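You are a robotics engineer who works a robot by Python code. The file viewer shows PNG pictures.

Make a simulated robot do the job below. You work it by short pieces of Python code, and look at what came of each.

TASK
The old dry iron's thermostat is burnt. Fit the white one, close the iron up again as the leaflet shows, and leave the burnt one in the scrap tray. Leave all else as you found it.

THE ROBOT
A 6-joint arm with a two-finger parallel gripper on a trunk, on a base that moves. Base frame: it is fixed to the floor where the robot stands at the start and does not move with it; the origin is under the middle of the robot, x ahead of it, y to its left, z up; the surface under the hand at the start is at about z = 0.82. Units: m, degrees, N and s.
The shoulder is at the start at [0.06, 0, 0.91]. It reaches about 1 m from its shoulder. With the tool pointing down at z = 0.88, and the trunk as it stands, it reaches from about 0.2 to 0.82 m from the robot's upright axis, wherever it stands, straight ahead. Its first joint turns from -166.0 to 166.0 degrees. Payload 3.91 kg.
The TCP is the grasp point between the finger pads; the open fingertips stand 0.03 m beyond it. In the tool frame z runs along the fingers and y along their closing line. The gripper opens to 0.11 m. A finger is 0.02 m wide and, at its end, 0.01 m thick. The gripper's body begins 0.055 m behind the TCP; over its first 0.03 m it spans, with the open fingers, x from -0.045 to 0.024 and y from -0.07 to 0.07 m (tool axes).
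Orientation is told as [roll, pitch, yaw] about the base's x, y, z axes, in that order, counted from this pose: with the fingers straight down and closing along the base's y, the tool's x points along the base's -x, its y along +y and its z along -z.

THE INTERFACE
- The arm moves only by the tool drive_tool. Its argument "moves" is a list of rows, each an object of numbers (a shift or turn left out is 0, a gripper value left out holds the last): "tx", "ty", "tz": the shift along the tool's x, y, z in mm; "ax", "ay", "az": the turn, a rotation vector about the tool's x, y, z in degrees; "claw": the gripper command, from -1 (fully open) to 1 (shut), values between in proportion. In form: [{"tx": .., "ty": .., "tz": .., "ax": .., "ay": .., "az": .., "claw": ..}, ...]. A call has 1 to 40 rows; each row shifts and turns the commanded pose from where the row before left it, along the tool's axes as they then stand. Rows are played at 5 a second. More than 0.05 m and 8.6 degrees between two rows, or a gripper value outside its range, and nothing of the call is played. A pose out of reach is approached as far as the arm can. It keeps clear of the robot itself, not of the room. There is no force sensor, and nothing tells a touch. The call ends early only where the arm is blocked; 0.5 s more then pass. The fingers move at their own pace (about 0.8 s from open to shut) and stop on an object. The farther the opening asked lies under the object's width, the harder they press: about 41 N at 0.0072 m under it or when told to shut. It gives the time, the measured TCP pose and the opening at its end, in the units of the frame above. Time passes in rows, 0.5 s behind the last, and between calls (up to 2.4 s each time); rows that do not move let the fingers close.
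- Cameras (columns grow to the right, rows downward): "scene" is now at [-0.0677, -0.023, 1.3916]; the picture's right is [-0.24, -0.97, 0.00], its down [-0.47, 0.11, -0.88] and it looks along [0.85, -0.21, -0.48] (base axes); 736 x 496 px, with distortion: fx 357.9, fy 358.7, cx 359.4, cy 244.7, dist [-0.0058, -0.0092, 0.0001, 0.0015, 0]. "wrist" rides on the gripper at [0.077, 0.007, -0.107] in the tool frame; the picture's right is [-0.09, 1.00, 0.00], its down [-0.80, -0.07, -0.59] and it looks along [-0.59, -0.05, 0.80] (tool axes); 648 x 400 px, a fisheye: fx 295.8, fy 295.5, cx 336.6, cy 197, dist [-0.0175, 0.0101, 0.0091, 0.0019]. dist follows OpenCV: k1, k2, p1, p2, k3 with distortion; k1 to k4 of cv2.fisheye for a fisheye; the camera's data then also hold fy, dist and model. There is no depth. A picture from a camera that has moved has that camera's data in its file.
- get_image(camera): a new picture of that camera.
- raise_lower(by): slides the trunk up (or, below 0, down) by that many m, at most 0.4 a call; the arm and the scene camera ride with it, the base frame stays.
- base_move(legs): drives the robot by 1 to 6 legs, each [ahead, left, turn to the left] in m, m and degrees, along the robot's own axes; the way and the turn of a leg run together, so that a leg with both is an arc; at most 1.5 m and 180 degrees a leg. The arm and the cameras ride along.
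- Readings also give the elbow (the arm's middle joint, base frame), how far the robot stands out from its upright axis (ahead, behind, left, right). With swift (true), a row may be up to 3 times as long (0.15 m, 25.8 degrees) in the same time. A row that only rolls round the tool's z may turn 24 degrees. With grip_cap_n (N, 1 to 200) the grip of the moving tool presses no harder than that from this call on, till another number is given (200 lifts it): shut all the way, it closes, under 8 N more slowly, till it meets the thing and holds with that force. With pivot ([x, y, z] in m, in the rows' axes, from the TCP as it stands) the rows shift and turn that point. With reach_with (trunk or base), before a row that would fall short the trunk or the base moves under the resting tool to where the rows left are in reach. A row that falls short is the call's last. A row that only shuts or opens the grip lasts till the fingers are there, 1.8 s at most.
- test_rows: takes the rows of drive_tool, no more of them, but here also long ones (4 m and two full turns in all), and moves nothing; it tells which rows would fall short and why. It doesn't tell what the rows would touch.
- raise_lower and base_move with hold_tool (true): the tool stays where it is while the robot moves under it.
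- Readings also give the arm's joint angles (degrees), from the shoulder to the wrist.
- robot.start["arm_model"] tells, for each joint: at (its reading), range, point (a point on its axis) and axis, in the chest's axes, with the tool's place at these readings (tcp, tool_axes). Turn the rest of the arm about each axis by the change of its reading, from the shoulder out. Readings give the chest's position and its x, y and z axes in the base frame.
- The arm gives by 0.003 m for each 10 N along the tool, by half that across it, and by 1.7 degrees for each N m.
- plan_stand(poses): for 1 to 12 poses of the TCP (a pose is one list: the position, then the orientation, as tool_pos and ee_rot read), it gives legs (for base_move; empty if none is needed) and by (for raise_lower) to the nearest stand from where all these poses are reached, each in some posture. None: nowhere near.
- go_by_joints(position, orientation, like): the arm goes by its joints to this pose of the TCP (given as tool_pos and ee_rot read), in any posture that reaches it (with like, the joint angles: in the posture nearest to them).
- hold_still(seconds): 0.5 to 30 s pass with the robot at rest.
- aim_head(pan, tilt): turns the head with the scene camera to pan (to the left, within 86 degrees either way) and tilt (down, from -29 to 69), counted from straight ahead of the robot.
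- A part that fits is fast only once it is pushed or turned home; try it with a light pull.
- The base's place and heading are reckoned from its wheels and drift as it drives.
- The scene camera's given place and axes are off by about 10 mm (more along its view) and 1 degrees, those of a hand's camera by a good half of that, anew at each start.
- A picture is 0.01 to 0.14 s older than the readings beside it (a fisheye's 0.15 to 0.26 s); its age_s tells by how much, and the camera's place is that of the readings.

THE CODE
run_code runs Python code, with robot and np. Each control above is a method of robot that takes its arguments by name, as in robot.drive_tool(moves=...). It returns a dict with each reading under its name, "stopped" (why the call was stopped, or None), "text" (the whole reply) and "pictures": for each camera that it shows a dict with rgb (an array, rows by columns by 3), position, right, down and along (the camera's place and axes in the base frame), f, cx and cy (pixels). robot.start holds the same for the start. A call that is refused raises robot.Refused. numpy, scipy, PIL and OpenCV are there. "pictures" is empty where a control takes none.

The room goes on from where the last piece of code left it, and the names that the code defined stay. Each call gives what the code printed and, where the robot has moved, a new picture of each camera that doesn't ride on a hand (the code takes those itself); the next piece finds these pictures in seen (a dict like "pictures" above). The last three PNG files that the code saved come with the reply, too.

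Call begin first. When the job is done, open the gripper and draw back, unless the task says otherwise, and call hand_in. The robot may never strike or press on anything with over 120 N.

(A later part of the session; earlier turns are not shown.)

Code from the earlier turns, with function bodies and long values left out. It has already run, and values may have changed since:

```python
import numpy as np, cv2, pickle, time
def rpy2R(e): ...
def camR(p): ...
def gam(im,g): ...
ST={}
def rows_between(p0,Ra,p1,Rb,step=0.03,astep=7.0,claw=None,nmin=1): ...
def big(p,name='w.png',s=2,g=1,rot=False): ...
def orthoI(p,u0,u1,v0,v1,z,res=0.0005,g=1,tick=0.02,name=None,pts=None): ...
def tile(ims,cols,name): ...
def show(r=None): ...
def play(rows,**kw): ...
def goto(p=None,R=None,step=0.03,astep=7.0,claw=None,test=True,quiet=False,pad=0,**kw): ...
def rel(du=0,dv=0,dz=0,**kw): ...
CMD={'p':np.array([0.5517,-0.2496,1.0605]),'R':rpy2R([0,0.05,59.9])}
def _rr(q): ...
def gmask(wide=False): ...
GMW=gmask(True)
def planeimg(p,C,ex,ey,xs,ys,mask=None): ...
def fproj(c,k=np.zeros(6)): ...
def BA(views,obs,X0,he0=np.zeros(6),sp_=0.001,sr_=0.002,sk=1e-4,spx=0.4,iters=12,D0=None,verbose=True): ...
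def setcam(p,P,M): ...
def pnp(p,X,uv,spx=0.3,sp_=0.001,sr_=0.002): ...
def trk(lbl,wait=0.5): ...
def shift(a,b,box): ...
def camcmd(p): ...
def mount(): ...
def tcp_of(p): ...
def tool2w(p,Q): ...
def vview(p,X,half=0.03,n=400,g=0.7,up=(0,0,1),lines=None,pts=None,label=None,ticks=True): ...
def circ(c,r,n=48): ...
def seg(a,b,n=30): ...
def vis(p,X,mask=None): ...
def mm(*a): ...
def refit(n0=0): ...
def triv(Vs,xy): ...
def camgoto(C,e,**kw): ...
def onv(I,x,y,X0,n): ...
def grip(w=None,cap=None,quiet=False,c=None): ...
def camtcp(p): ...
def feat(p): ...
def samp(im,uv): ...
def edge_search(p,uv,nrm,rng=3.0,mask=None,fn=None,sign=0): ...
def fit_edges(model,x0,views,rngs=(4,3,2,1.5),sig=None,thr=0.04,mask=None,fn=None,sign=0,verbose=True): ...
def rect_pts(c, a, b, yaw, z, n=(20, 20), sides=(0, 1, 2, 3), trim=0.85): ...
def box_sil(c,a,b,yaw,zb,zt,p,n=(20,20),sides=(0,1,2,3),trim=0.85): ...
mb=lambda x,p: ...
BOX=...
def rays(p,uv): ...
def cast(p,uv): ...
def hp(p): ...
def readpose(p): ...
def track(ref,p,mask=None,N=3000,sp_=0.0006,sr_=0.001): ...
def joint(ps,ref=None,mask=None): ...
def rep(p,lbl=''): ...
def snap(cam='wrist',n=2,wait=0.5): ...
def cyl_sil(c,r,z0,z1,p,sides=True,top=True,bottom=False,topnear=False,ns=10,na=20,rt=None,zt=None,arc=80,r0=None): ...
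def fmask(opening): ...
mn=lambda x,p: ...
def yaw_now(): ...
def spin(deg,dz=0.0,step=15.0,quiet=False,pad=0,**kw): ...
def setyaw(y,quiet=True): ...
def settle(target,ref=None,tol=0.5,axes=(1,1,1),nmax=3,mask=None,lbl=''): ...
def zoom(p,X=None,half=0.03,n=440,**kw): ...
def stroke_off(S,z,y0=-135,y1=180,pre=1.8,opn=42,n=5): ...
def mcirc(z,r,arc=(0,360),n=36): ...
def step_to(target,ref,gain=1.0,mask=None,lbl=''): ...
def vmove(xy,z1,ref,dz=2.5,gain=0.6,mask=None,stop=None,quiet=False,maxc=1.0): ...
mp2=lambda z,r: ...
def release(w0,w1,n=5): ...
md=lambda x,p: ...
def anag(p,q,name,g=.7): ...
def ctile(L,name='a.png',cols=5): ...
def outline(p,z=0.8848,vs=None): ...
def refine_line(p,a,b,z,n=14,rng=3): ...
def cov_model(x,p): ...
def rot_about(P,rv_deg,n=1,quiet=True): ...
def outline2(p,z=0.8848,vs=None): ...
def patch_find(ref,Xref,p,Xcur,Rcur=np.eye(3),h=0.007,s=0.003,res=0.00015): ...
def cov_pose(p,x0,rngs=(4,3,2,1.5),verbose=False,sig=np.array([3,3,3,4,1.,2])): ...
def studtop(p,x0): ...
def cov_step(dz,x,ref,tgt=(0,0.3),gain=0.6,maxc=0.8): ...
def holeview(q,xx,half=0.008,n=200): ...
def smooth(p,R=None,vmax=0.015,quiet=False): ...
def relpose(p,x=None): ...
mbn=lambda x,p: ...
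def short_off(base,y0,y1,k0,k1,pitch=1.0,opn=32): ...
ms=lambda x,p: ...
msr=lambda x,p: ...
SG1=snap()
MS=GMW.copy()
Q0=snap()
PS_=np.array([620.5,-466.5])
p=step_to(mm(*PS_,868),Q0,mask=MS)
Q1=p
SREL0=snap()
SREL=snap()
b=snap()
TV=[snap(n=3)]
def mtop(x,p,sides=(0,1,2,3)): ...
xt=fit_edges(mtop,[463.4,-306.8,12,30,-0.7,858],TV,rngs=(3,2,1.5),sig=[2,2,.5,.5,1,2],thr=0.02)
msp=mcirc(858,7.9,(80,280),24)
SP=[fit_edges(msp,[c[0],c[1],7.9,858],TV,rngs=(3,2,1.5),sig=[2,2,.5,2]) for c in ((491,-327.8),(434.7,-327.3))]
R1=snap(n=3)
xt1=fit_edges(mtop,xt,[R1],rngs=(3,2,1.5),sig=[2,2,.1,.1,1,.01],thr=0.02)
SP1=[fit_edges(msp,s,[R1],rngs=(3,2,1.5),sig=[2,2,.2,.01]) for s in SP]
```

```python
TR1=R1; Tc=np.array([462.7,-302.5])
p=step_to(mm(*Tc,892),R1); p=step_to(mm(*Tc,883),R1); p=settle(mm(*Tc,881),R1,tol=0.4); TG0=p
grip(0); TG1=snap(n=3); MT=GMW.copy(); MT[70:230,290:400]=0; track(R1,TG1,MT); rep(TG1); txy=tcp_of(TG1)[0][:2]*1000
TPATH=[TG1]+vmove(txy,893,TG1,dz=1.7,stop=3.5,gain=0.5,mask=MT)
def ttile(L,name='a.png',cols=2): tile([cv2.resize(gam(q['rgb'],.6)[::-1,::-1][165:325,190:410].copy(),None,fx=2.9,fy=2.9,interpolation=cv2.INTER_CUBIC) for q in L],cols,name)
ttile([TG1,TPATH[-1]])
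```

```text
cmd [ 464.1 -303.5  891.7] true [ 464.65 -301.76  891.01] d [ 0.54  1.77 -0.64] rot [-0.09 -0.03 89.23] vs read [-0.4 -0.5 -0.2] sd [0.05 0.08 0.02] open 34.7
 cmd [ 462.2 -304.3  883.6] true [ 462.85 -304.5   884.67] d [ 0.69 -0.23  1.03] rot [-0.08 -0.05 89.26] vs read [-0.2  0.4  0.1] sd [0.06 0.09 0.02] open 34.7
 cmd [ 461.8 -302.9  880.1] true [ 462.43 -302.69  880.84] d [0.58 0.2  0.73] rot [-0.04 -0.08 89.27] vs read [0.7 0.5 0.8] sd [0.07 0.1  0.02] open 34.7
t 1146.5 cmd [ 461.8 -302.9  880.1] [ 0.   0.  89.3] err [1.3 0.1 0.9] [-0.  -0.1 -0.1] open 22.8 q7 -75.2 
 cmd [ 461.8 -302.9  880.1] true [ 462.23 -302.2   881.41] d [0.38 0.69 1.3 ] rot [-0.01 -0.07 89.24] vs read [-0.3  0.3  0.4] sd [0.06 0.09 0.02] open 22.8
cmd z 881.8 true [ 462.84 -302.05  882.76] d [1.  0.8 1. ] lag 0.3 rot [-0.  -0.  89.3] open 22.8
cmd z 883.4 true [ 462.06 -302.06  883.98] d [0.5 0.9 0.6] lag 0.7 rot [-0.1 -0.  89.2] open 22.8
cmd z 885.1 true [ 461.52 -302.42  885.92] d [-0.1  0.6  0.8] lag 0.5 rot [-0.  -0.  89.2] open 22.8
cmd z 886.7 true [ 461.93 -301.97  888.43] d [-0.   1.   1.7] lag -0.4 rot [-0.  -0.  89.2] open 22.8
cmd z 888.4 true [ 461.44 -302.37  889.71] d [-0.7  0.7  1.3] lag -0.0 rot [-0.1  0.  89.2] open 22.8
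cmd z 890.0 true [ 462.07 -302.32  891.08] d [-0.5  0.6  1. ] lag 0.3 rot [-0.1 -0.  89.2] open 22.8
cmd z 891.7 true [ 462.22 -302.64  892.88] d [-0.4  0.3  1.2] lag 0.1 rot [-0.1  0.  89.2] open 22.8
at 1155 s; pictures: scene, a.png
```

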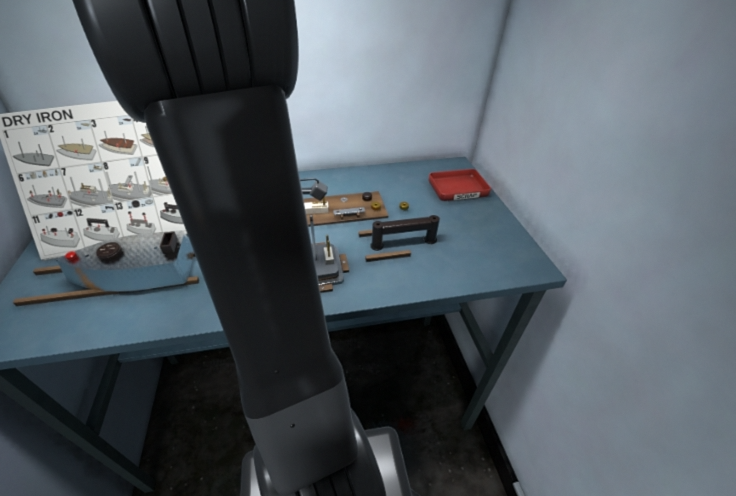

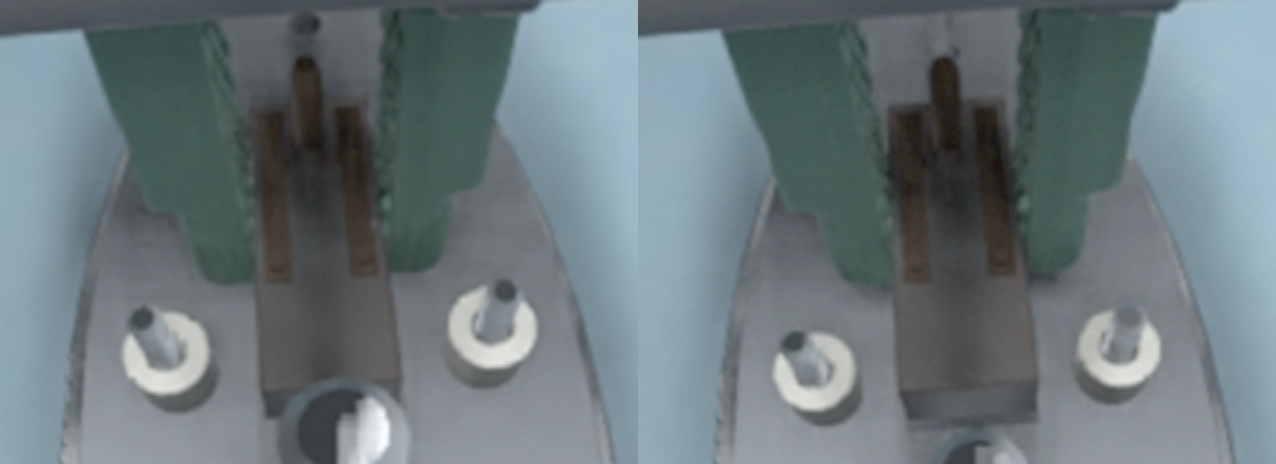

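```python
TPATH+=vmove(txy,905,TPATH[-1],dz=4,stop=3.5,gain=0.5,mask=MT,quiet=True)
goto(mm(462,-303,1015),step=0.02); goto(mm(580,-600,1015),(0,0,0)); Y1=snap(); goto(mm(600,-680,990),(0,0,-20)); Y2=snap()
tile([orthoI(q,0.6,0.8,-0.87,-0.67,0.84,res=0.0003,tick=0.02,g=0.8) for q in (Y1,Y2)],2,'b.png')
for tgt in [(680,-760,900),(680,-760,865),(670,-745,865)]:
    print(tgt,robot.test_rows(moves=rows_between(CMD['p'],CMD['R'],mm(*tgt),rpy2R((0,0,0)),0.05,8))['text'])
```

```text
t 1160.5 cmd [ 462. -303. 1015.] [ 0.   0.  89.3] err [ 1.3 -1.8  0.8] [-0.1 -0.1 -0.2] open 22.8 q7 -75.6 
t 1164.1 cmd [ 580. -600. 1015.] [ 0.  0. -0.] err [ 0.3 -1.3 -1.3] [-0.   0.1  0.3] open 22.7 q7 -20.6 
t 1165.8 cmd [ 600. -680.  990.] [  0.   0. -20.] err [-1.1 -1.9  2. ] [ 0.4  0.1 -0.3] open 22.7 q7 -6.5 
(680, -760, 900) every row is in reach
(680, -760, 865) every row is in reach
(670, -745, 865) every row is in reach
at 1166 s; pictures: scene, b.png
```

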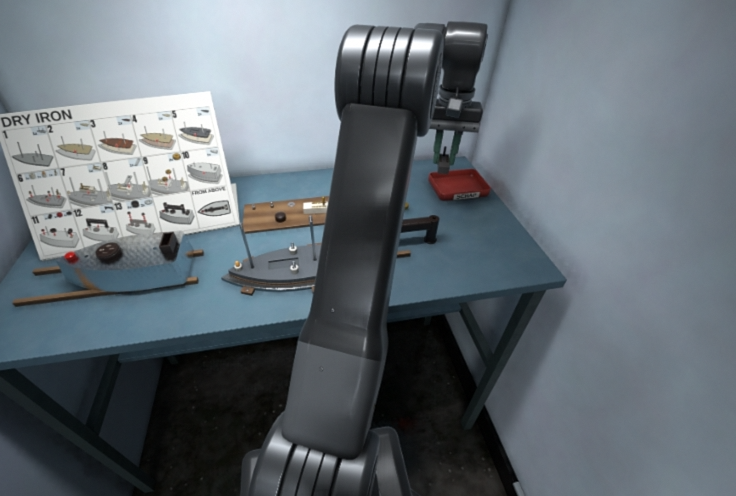

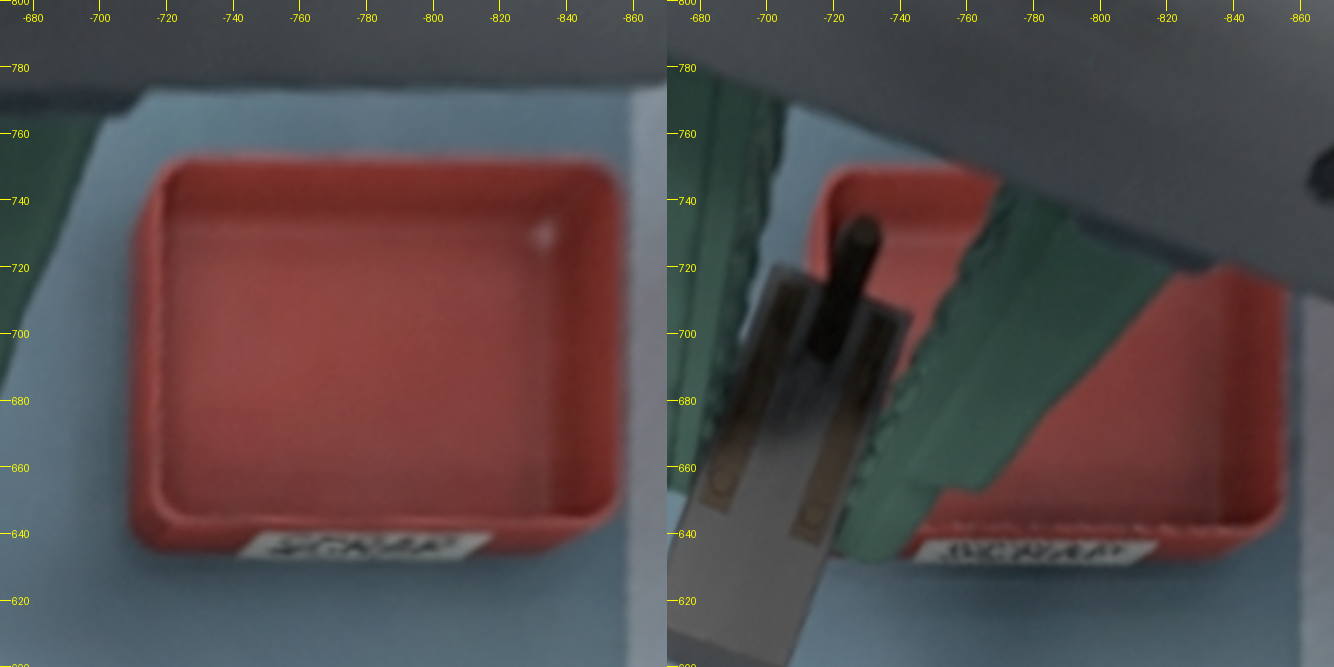

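```python
PT=np.array([692.,-766.])
goto(mm(*PT,950),(0,0,0)); goto(mm(*PT,885),step=0.015); Q0=snap(); big(Q0,'a.png',rot=True,g=.7)
zs=[]
for z in (875,871,868,866,864,862,860):
    goto(mm(*PT,z),step=0.004,quiet=True); p=snap(n=1); T=tcp_of(p)[0]*1000; print(z,np.round(T,1),np.round(shift(Q0,p,(100,20,260,130)),1) if 0 else '')
    if T[2]-z>2.8: break
```

```text
would fall short: row 5 (row 5: joint 3 at its end (1 is at the shoulder); short by 0.018 m and 3.0 degrees; the last pose is in reach with the trunk moved by 0.1 m; with reach_with the robot looks for a place from which the rows are in reach)
Traceback (most recent call last):
  File "code95", line 3, in <module>
    goto(mm(*PT,950),(0,0,0)); goto(mm(*PT,885),step=0.015); Q0=snap(); big(Q0,'a.png',rot=True,g=.7)
    ~~~~^^^^^^^^^^^^^^^^^^^^^
RuntimeError: reach
at 1166 s; pictures: scene
```

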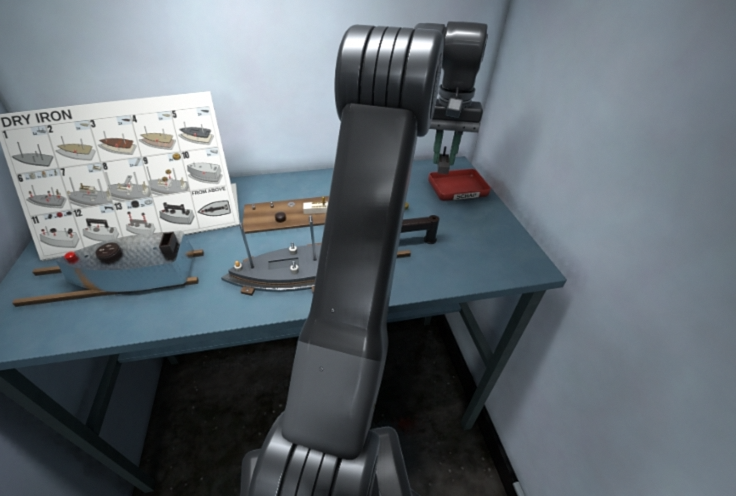

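```python
PT=np.array([687.,-757.])
goto(mm(625,-700,905),(0,0,0)); goto(mm(*PT,897),step=0.015); goto(mm(*PT,885),step=0.01); Q0=snap(); big(Q0,'a.png',rot=True,g=.7); print(ST['r']['joint angles'])
```

```text
t 1167.5 cmd [ 625. -700.  905.] [-0.  0.  0.] err [ 0.7 -2.  -0.6] [ 0.2 -0.3 -0.2] open 22.7 q7 -27.0 
t 1169.2 cmd [ 687. -757.  897.] [-0.  0.  0.] err [2.  1.3 0.4] [ 0.2 -0.2 -0.3] open 22.7 q7 -28.3 
t 1169.9 cmd [ 687. -757.  885.] [-0.  0.  0.] err [ 1.  -0.6 -0.1] [ 0.2 -0.3 -0.3] open 22.7 q7 -28.3 
[27.5, 71.6, 0.0, 10.6, 0.2, 97.7, -28.3]
at 1170 s; pictures: scene, a.png
```

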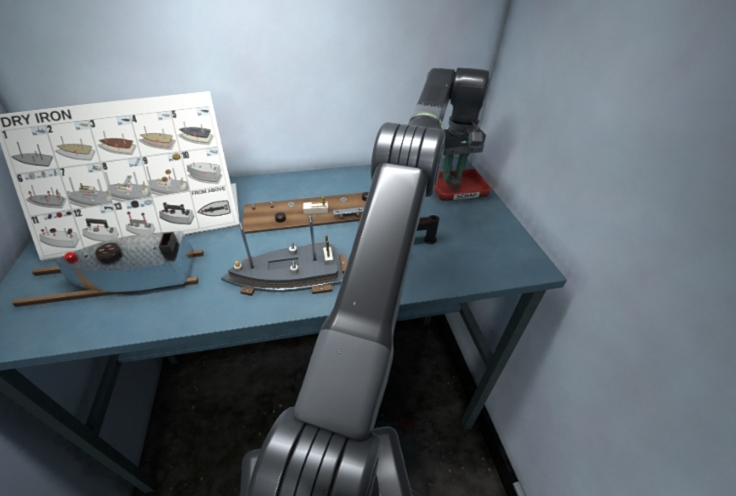

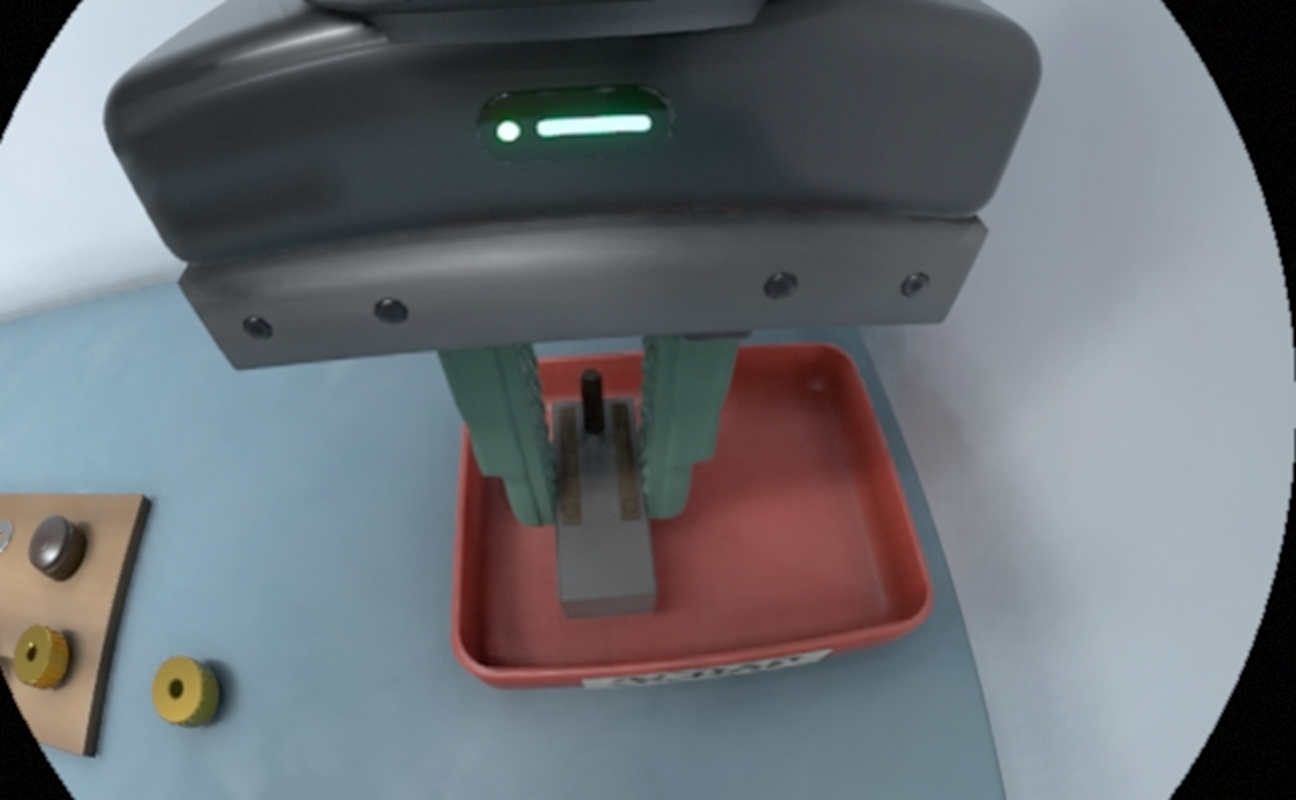

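```python
for z in (875,871,868,866,864,862,860,858):
    goto(mm(*PT,z),step=0.004,quiet=True); p=snap(n=1); T=tcp_of(p)[0]*1000; print(z,np.round(T,1))
    if T[2]-z>2.8: break
rel(dz=1.5,quiet=True); release(19,34,5); a=snap(); goto(mm(*PT,897),step=0.01); goto(mm(625,-700,925),step=0.02); b=snap()
tile([gam(q['rgb'],.7)[::-1,::-1] for q in (a,b)],2,'a.png')
goto(mm(600,-650,1010)); goto(mm(480,-330,1010),(0,0,0)); grip(70); setyaw(89.3); goto(mm(462,-303,1000),(0,0,89.3)); goto(mm(462,-303,903),step=0.015); E1=snap(n=3); track(TR1,E1); rep(E1)
orthoI(E1,0.42,0.505,-0.355,-0.255,0.8444,res=0.00013,tick=0.01,g=0.7,name='b.png',pts=mtop(xt1,E1)[0])
```

```text
875 [ 687.7 -755.8  874.7]
871 [ 688.6 -756.8  870. ]
868 [ 689.  -757.2  867.7]
866 [ 689.5 -756.7  865.9]
864 [ 687.4 -757.   863.9]
862 [ 687.7 -757.5  863.5]
860 [ 687.7 -757.5  863.5]
t 1180.3 cmd [ 687.  -757.   861.5] [-0.  0.  0.] err [ 0.2 -1.2  0.8] [ 0.  -0.1  0.1] open 33.7 q7 -28.8 
t 1182.1 cmd [ 687. -757.  897.] [-0.  0.  0.] err [0.9 0.7 1.3] [ 0.  -0.1  0.1] open 33.7 q7 -28.8 
t 1183.5 cmd [ 625. -700.  925.] [-0.  0.  0.] err [ 0.3 -0.   2.6] [ 0.  -0.1  0.1] open 33.7 q7 -27.1 
t 1185.5 cmd [ 600. -650. 1010.] [-0.  0.  0.] err [-0.   2.5  1.6] [0.1 0.  0.1] open 33.7 q7 -23.9 
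t 1189.1 cmd [ 480. -330. 1010.] [ 0.  0. -0.] err [1.2 0.5 1.7] [0.1 0.  0.1] open 33.7 q7 9.5 
t 1190.1 cmd [ 480. -330. 1010.] [ 0.  0. -0.] err [1.9 1.2 2. ] [-0.   0.   0.1] open 69.7 q7 9.5 
t 1192.5 cmd [ 462. -303. 1000.] [ 0.   0.  89.3] err [-1.1 -0.1 -0. ] [-0.1 -0.1 -0.2] open 69.7 q7 -75.4 
t 1194.4 cmd [ 462. -303.  903.] [ 0.   0.  89.3] err [ 1.1 -2.  -0.3] [ 0.  -0.  -0.2] open 69.7 q7 -75.6 
 cmd [ 462. -303.  903.] true [ 462.53 -304.23  904.72] d [ 0.53 -1.23  1.72] rot [-0.06 -0.01 89.17] vs read [-0.3  0.4  0.8] sd [0.04 0.07 0.02] open 69.7
at 1195 s; pictures: scene, a.png, b.png
```

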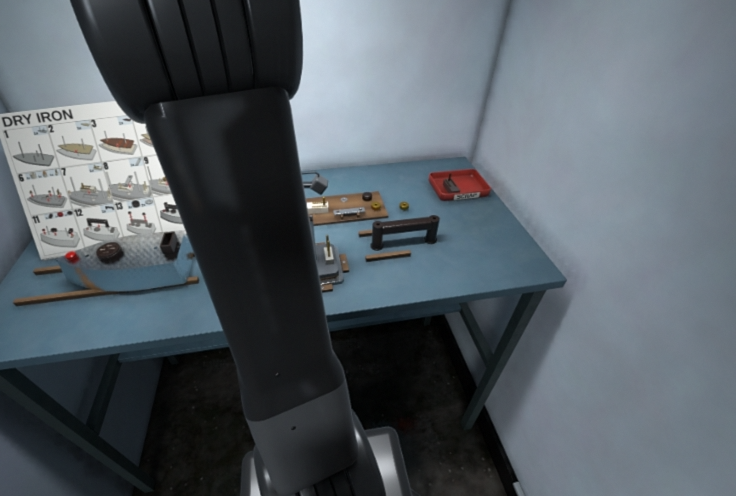

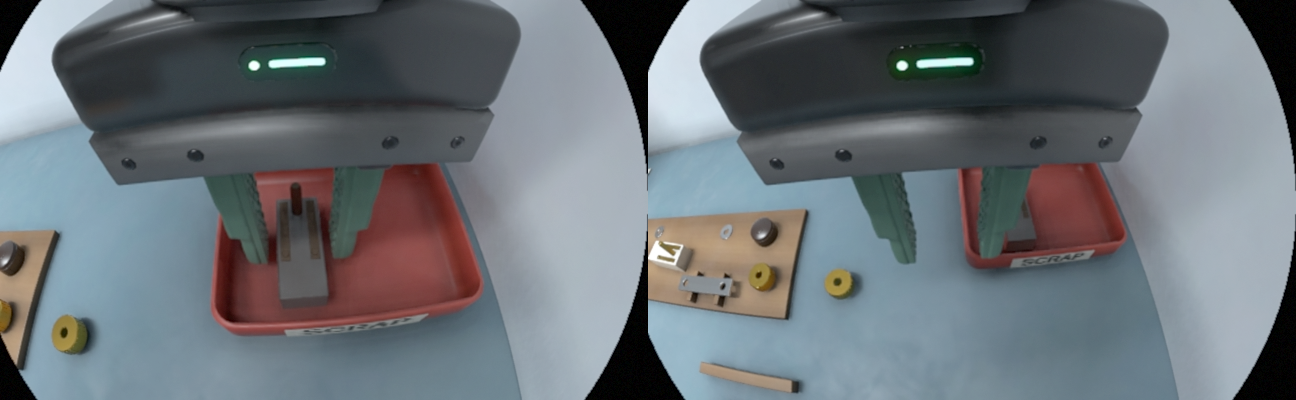

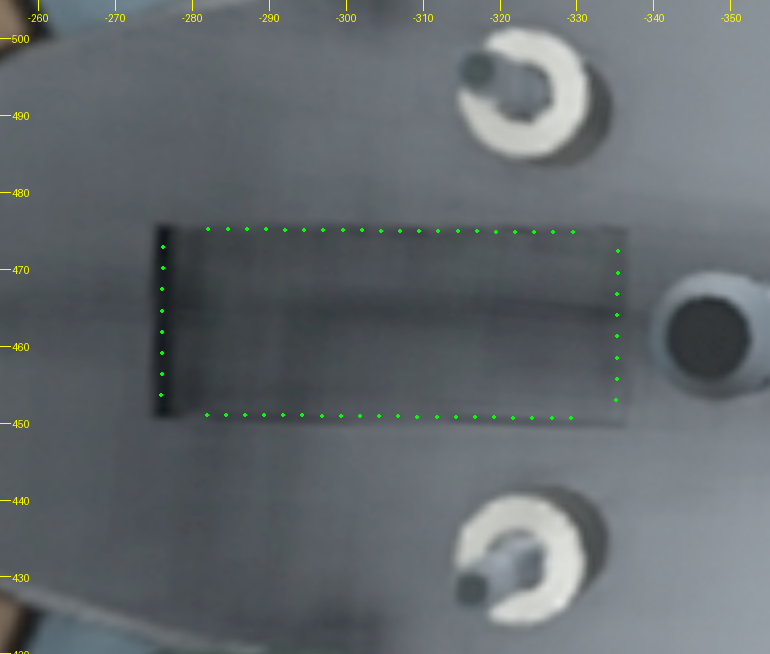

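```python
BOX['strap']=(mm(610,-508,819),mm(632,-426,838),False)
goto(mm(462,-303,1010),step=0.02); goto(mm(652,-392,1010)); setyaw(0); goto(mm(660,-392,930),(0,0,0)); NT=[snap()]
setyaw(-95); goto(mm(652,-392,905),(0,0,-95)); NT.append(snap())
for q in NT: q['mask']=fmask(q['open'])
xn=fit_edges(lambda x,p: box_sil(x[:2],x[2],x[3],x[4],826,x[5],p,n=(20,8),trim=0.8),[652,-391,12,30,-5,843.5],NT,rngs=(5,3,2,1.5),sig=[3,3,.5,.5,3,2])
xn=fit_edges(mtop,xn,NT,rngs=(2,1.5),sig=[3,3,.5,.5,3,2])
tile([orthoI(q,0.61,0.70,-0.44,-0.34,xn[5]/1000,res=0.00016,tick=0.01,g=1,pts=mtop(xn,q)[0]) for q in NT],2,'b.png')
```

```text
t 1196.4 cmd [ 462. -303. 1010.] [ 0.   0.  89.3] err [ 4.5 -1.3  1.8] [-0.  -0.1 -0.2] open 69.7 q7 -75.6 
t 1198.3 cmd [ 652. -392. 1010.] [ 0.   0.  89.3] err [-0.1  2.  -1.2] [ 0.2  0.1 -0.1] open 69.7 q7 -88.2 
t 1200.9 cmd [ 660. -392.  930.] [-0.  0.  0.] err [ 2.7  3.  -2.5] [-0.   0.2  0.1] open 69.7 q7 1.0 
t 1203.3 cmd [ 652. -392.  905.] [  0.  -0. -95.] err [ 0.4 -0.1 -0.1] [-0.2  0.2  0.2] open 69.7 q7 96.0 
fit [ 652.66 -390.44   11.87   29.92   -5.51  843.96] sd [0.05 0.09 0.06 0.1  0.17 0.34] n/med [(56, 0.13), (45, 0.14)]
fit [ 652.6  -390.43   11.99   29.94   -5.59  843.61] sd [0.05 0.09 0.04 0.1  0.16 0.24] n/med [(55, 0.1), (46, 0.12)]
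at 1204 s; pictures: scene, b.png
```

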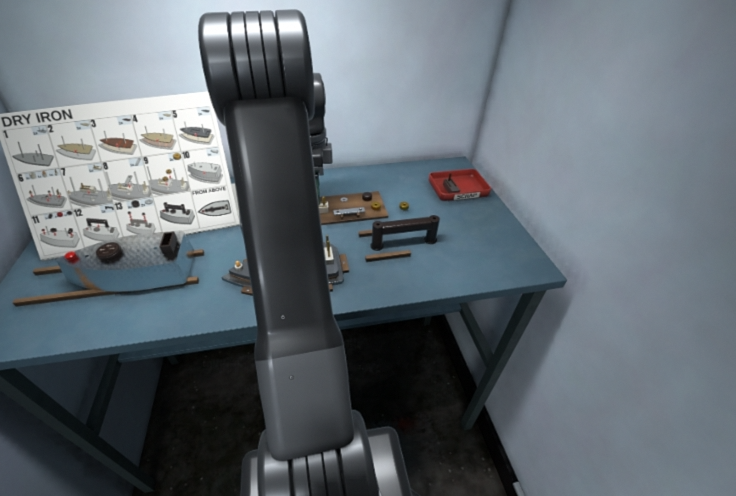

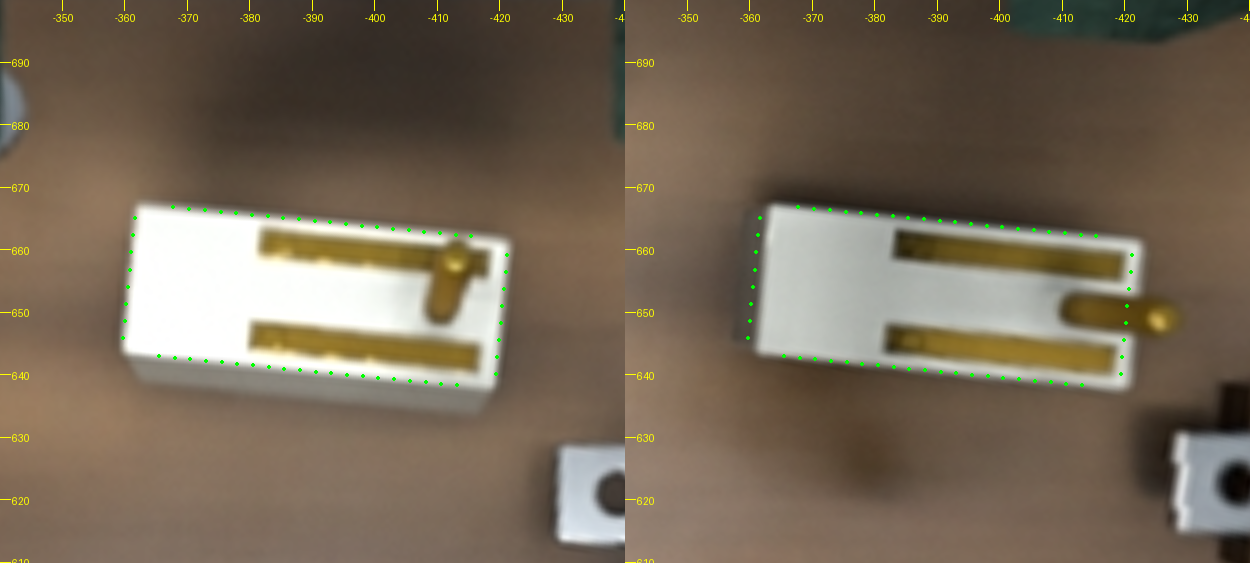

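```python
grip(38); R1=snap(); R1['mask']=fmask(R1['open'])
xn1=fit_edges(mtop,[652.6,-392,12,29.9,-5.5,844.3],[R1],rngs=(3,2,1.5),sig=[3,3,.1,.1,2,.01]); rep(R1)
yw=xn1[4]-90; g=xn1[:2]+3.4*np.array([np.cos(np.radians(yw)),np.sin(np.radians(yw))])+[0.3,0]
goto(None,(0,0,yw-0.1)); p=snap(); track(R1,p)
p=step_to(mm(*g,880),R1); p=step_to(mm(*g,870),R1); p=settle(mm(*g,868.4),R1,tol=0.4)
grip(0); NG1=snap(n=3); track(R1,NG1,MT); rep(NG1)
rel(dz=20,step=0.005); NG2=snap(n=3)
ttile([TPATH[-1],NG1,NG2])
```

```text
t 1204.6 cmd [ 652. -392.  905.] [  0.  -0. -95.] err [-0.1  2.1  1.8] [-0.2  0.3  0.2] open 37.8 q7 95.9 
fit [ 652.24 -390.63   11.97   29.91   -5.45  844.3 ] sd [0.05 0.1  0.05 0.07 0.21 0.01] n/med [(54, 0.12)]
 cmd [ 652. -392.  905.] true [ 652.53 -391.25  906.55] d [0.53 0.75 1.55] rot [ -0.3   -0.18 -94.86] vs read [0. 0. 0.] sd [0. 0. 0.] open 37.8
t 1205.5 cmd [ 652. -392.  905.] [  0.   -0.  -95.5] err [ 0.6  1.3 -0.3] [-0.2 -0.2  0.1] open 37.8 q7 96.5 
 cmd [ 651.  -394.8  879.2] true [ 652.56 -394.29  879.32] d [1.54 0.48 0.12] rot [  0.12  -0.38 -95.4 ] vs read [0.4 1.3 0.3] sd [0.08 0.12 0.05] open 37.8
 cmd [ 650.7 -394.5  869.9] true [ 652.13 -393.9   869.64] d [ 1.45  0.6  -0.25] rot [  0.09  -0.4  -95.43] vs read [ 0.5  1.2 -0.5] sd [0.09 0.12 0.06] open 37.8
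 cmd [ 650.1 -394.8  867.9] true [ 651.88 -393.55  868.23] d [1.82 1.28 0.32] rot [  0.11  -0.41 -95.44] vs read [ 0.2  0.2 -0.3] sd [0.09 0.12 0.06] open 37.8
t 1213.7 cmd [ 650.1 -394.8  867.9] [  0.   -0.  -95.5] err [1.5 1.2 0.4] [-0.2 -0.2  0.1] open 22.8 q7 96.3 
 cmd [ 650.1 -394.8  867.9] true [ 651.88 -393.37  868.3 ] d [1.83 1.46 0.39] rot [  0.02  -0.4  -95.39] vs read [ 0.3  0.2 -0.4] sd [0.09 0.12 0.06] open 22.7
t 1215.4 cmd [ 650.1 -394.8  887.9] [  0.   -0.  -95.5] err [ 1.  -0.3  0.5] [-0.2 -0.3  0.1] open 22.7 q7 96.2
at 1216 s; pictures: scene, a.png
```

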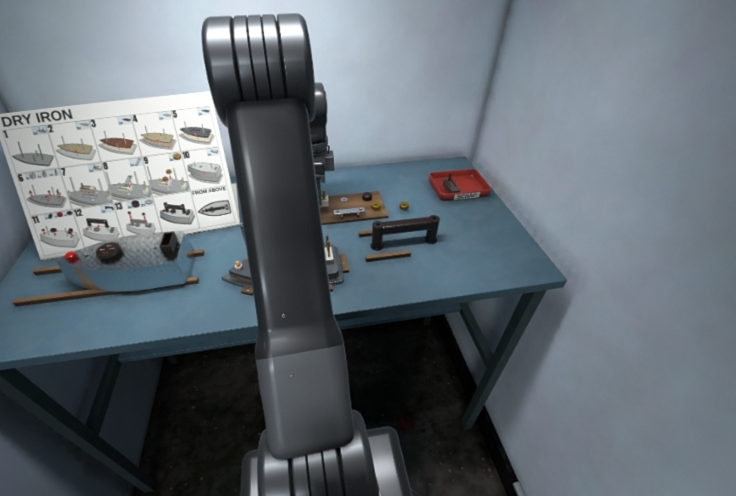

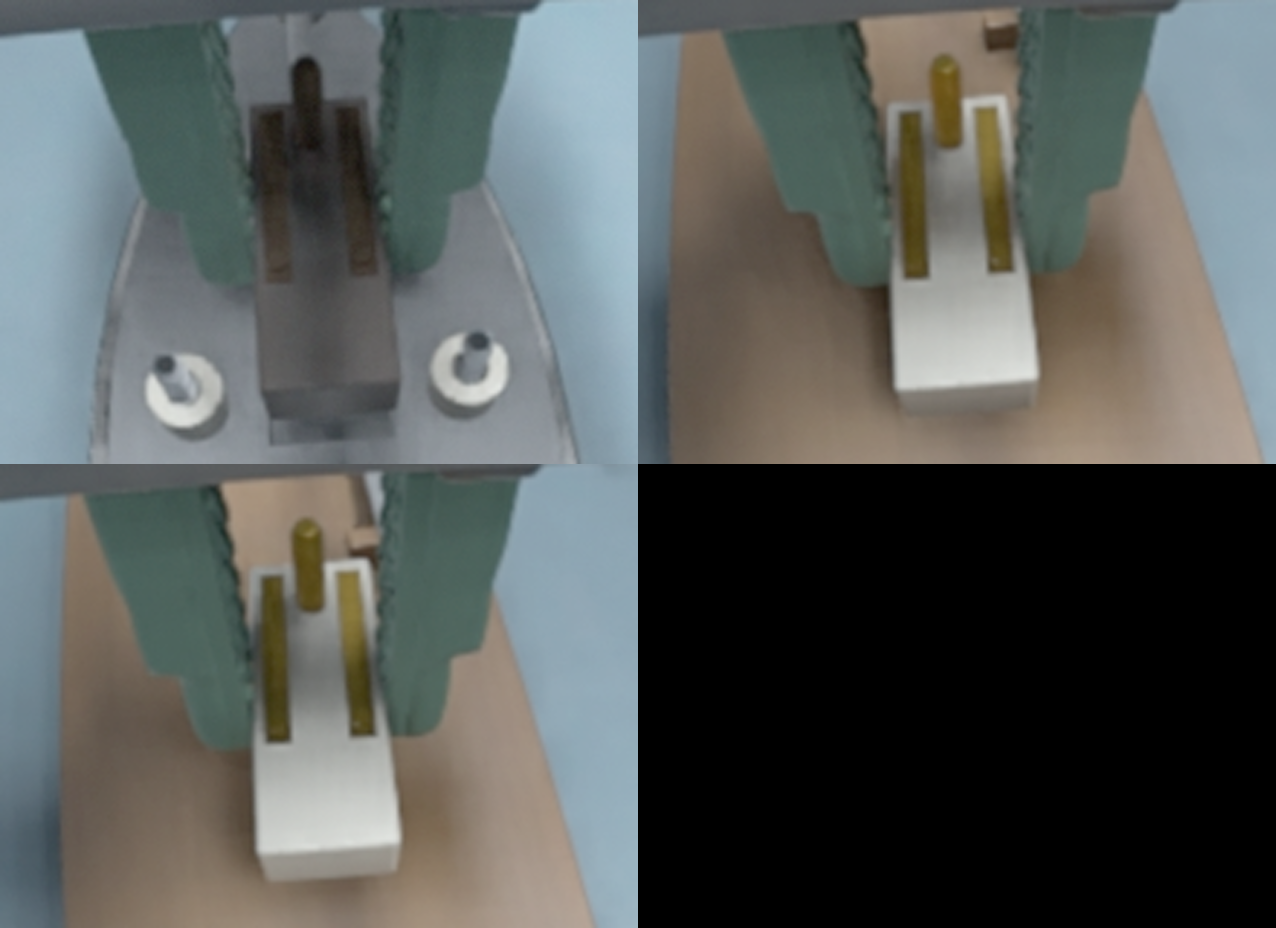

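```python
def ascam(p,ref):
    q={k:v for k,v in p.items()}; setcam(q,ref['position'],camR(ref)); q['mask']=fmask(p['open']); return q
mt2=lambda x,p: mtop(x,p)
xo=fit_edges(mt2,xt1,[ascam(TPATH[-1],TG1)],rngs=(3,2,1.5),sig=[2,2,.01,.01,1,.01],thr=0.02)
xw_=fit_edges(mt2,xt1,[ascam(NG2,TG1)],rngs=(3,2,1.5),sig=[2,2,.01,.01,1,.01],thr=0.02)
goto(mm(650,-394,1015),step=0.02); setyaw(89.3); goto(mm(462,-303,1015),(0,0,89.35)); goto(mm(462,-303,905),step=0.015); p=snap(); track(TPATH[-1],p,MT); rep(p)
xw_=fit_edges(mt2,xt1,[ascam(p,TG1)],rngs=(3,2,1.5),sig=[2,2,.01,.01,1,.01],thr=0.02)
for s in SP1: fit_edges(msp,s,[p],rngs=(3,2,1.5),sig=[2,2,.2,.01],mask=fmask(p['open'])); fit_edges(msp,s,[TPATH[-1]],rngs=(3,2,1.5),sig=[2,2,.2,.01],mask=fmask(p['open']))
ttile([TPATH[-1],p])
```

```text
fit [ 462.62 -305.41   12.07   29.58   -0.72  857.32] sd [0.12 0.1  0.01 0.01 0.33 0.01] n/med [(24, 0.13)]
fit [ 462.47 -305.4    12.07   29.58   -0.51  857.32] sd [0.2  0.09 0.01 0.01 0.57 0.01] n/med [(23, 0.14)]
t 1217.7 cmd [ 650. -394. 1015.] [  0.   -0.  -95.5] err [1.6 0.1 1.5] [-0.2 -0.3  0.1] open 22.7 q7 96.1 
t 1222.4 cmd [ 462. -303. 1015.] [ 0.   0.  89.4] err [-0.4  3.   1.6] [ 0.1 -0.2  0.1] open 22.7 q7 -75.4 
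t 1224.5 cmd [ 462. -303.  905.] [ 0.   0.  89.4] err [1.4 0.4 1.6] [ 0.2 -0.1  0.1] open 22.7 q7 -75.7 
 cmd [ 462. -303.  905.] true [ 461.7  -302.22  907.16] d [-0.3   0.78  2.16] rot [-0.15 -0.13 89.4 ] vs read [-0.5  0.6  0.1] sd [0.05 0.07 0.01] open 22.7
fit [ 462.53 -305.14   12.07   29.58   -0.71  857.32] sd [0.2  0.09 0.01 0.01 0.56 0.01] n/med [(24, 0.22)]
fit [ 490.58 -327.48    7.39  858.24] sd [0.12 0.16 0.1  0.01] n/med [(24, 0.12)]
fit [ 490.6  -327.56    7.42  858.24] sd [0.12 0.15 0.1  0.01] n/med [(23, 0.12)]
fit [ 434.61 -327.24    7.38  859.32] sd [0.12 0.18 0.11 0.01] n/med [(23, 0.24)]
fit [ 434.5  -327.22    7.32  859.32] sd [0.12 0.18 0.1  0.01] n/med [(24, 0.18)]
at 1225 s; pictures: scene, a.png
```

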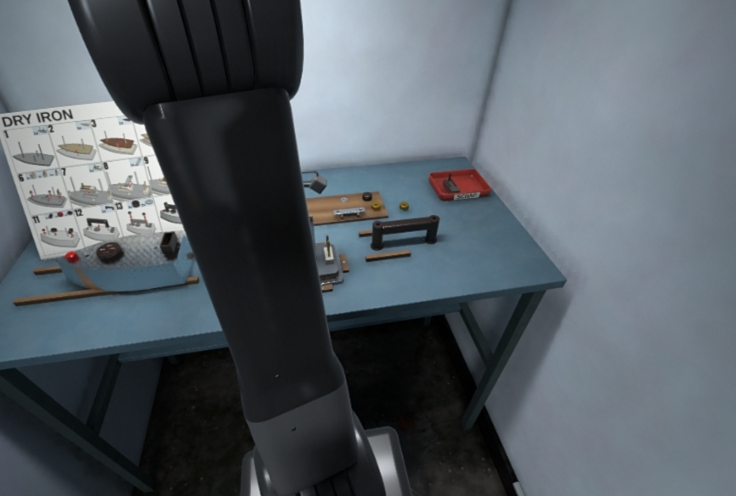

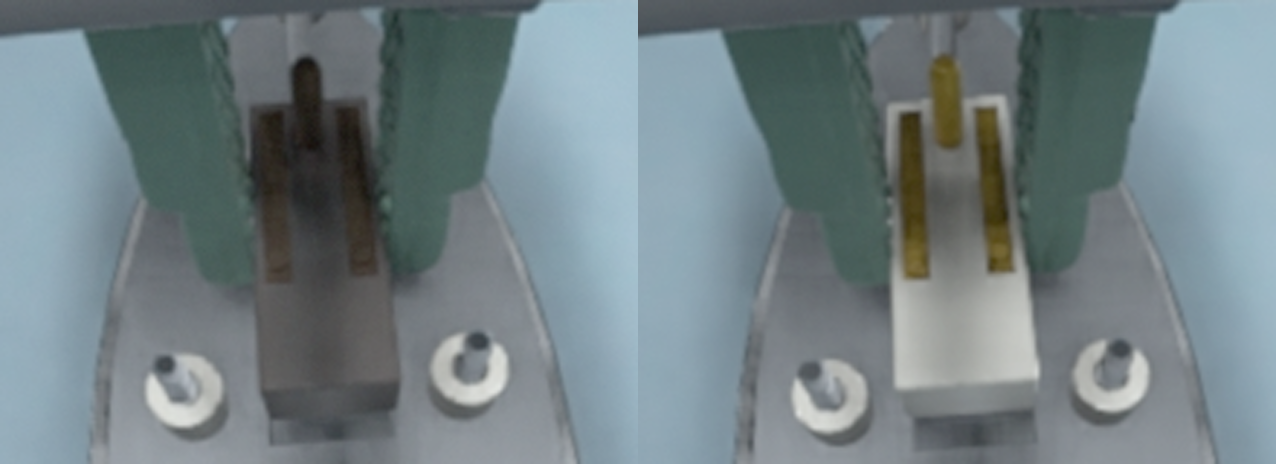

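```python
Tn=np.array([462.55,-302.7]); ref=TPATH[5]
p=step_to(mm(*Tn,894),ref,mask=MT); p=step_to(mm(*Tn,888.5),ref,mask=MT,gain=0.9); p=settle(mm(*Tn,887.5),ref,tol=0.35,axes=(1,1,0.3),mask=MT)
ps=vmove(Tn,878.3,TG1,dz=1.3,stop=2.0,gain=0.5,mask=MT)
ttile([TG1,ps[-1]])
```

```text
cmd [ 462.8 -303.5  891.8] true [ 463.39 -302.27  893.94] d [0.54 1.21 2.1 ] rot [-0.07 -0.16 89.45] vs read [-0.4  0.7  0.4] sd [0.05 0.07 0.02] open 22.7
 cmd [ 462.1 -303.9  886.9] true [ 462.48 -302.43  889.06] d [0.38 1.44 2.12] rot [ 0.01 -0.18 89.46] vs read [0.4 0.  0.9] sd [0.04 0.05 0.01] open 22.7
 cmd [ 461.9 -303.3  886. ] true [ 461.96 -303.1   888.09] d [0.01 0.16 2.06] rot [-0.02 -0.19 89.46] vs read [-0.2  0.   0.9] sd [0.04 0.06 0.01] open 22.7
cmd z 884.8 true [ 462.6  -302.95  887.43] d [0.4 0.1 2.6] lag 0.6 rot [-0.  -0.2 89.5] open 22.7
cmd z 883.6 true [ 462.18 -302.39  884.94] d [-0.   0.5  1.4] lag -0.7 rot [ 0.  -0.2 89.5] open 22.7
cmd z 882.4 true [ 462.87 -302.28  884.28] d [0.5 0.8 1.9] lag -0.1 rot [ 0.  -0.2 89.5] open 22.7
cmd z 881.1 true [ 462.39 -302.76  882.62] d [0.2 0.5 1.5] lag -0.6 rot [ 0.  -0.2 89.5] open 22.7
cmd z 879.9 true [ 462.49 -303.1   881.94] d [0.2 0.2 2. ] lag -0.0 rot [ 0.  -0.3 89.5] open 22.7
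cmd z 878.7 true [ 462.43 -302.59  881.92] d [0.1 0.5 3.2] lag 1.2 rot [-0.  -0.2 89.5] open 22.7
cmd z 877.5 true [ 462.37 -302.4   881.93] d [-0.   0.7  4.5] lag 2.4 rot [-0.  -0.2 89.5] open 22.7
lag: stop
at 1238 s; pictures: scene, a.png
```

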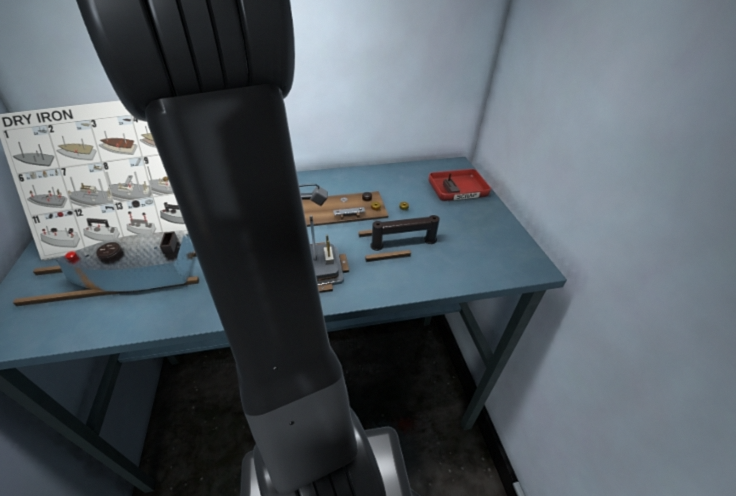

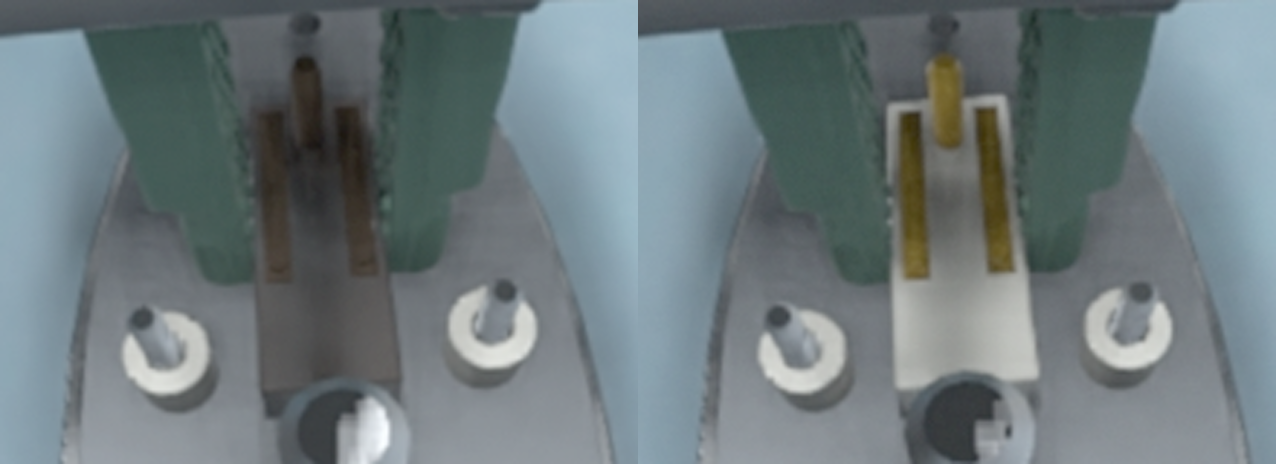

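```python
rel(dz=2,quiet=True); release(19,35,5); goto(mm(462,-303,903),step=0.008); a=snap(n=3); a['mask']=fmask(a['open']); track(TR1,a,MT); rep(a)
xx=fit_edges(mtop,xt1,[a],rngs=(3,2,1.5),sig=[2,2,.3,.3,1,.01]); print(xt1)
ttile([TR1,a]); SEAT_T=a
goto(mm(462,-303,1010),step=0.02); grip(82); goto(mm(620.6,-467.9,1010),(0,0,-0.7)); goto(mm(620.6,-467.9,885),step=0.02); p=snap(); track(SREL,p,MS); rep(p); rep(SREL); rep(SREL0)
big(p,'b.png',rot=True,g=.7)
```

```text
t 1240.8 cmd [ 462.4 -303.1  879.5] [ 0.   0.  89.4] err [0.7 1.8 1. ] [0.2 0.2 0.2] open 34.9 q7 -75.7 
t 1241.9 cmd [ 462. -303.  903.] [ 0.   0.  89.4] err [-0.   1.3  1.8] [0.2 0.2 0.2] open 34.9 q7 -75.8 
 cmd [ 462. -303.  903.] true [ 462.7  -301.99  905.1 ] d [0.7  1.01 2.1 ] rot [ 0.15 -0.18 89.49] vs read [0.3 0.5 0.5] sd [0.04 0.07 0.01] open 34.9
fit [ 462.48 -304.89   12.05   29.97   -0.62  857.32] sd [0.05 0.1  0.05 0.1  0.2  0.01] n/med [(54, 0.13)]
[ 462.9478 -305.6495   12.0685   29.5829   -0.5646  857.321 ]
t 1244.1 cmd [ 462. -303. 1010.] [ 0.   0.  89.4] err [ 1.4 -1.   2.8] [0.2 0.1 0.2] open 34.9 q7 -76.0 
t 1245.7 cmd [ 462. -303. 1010.] [ 0.   0.  89.4] err [ 0.7 -0.2  1.7] [ 0.1 -0.   0.2] open 81.6 q7 -75.8 
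t 1249.4 cmd [ 620.6 -467.9 1010. ] [-0.   0.  -0.7] err [ 0.7 -0.1  0.6] [ 0.4 -0.  -0. ] open 81.6 q7 -6.0 
t 1251.3 cmd [ 620.6 -467.9  885. ] [-0.   0.  -0.7] err [ 2.4 -1.3  0.7] [ 0.4 -0.   0.1] open 81.6 q7 -6.2 
 cmd [ 620.6 -467.9  885. ] true [ 622.9  -468.04  885.57] d [ 2.3  -0.14  0.57] rot [ 0.41 -0.09 -0.77] vs read [-0.1  1.3 -0.5] sd [0.13 0.12 0.11] open 81.6
 cmd [ 620.6 -467.9  862.7] true [ 620.77 -466.54  863.51] d [0.18 1.36 0.77] rot [ 0.25  0.17 -0.58] vs read [-0.5  1.4  0.2] sd [0.08 0.05 0.06] open 80.8
 cmd [ 620.6 -467.9  862.7] true [ 621.16 -467.11  864.19] d [0.57 0.79 1.45] rot [ 0.17 -0.08 -0.57] vs read [-0.2  1.4 -0.2] sd [0.08 0.05 0.06] open 75.3
at 1252 s; pictures: scene, a.png, b.png
```

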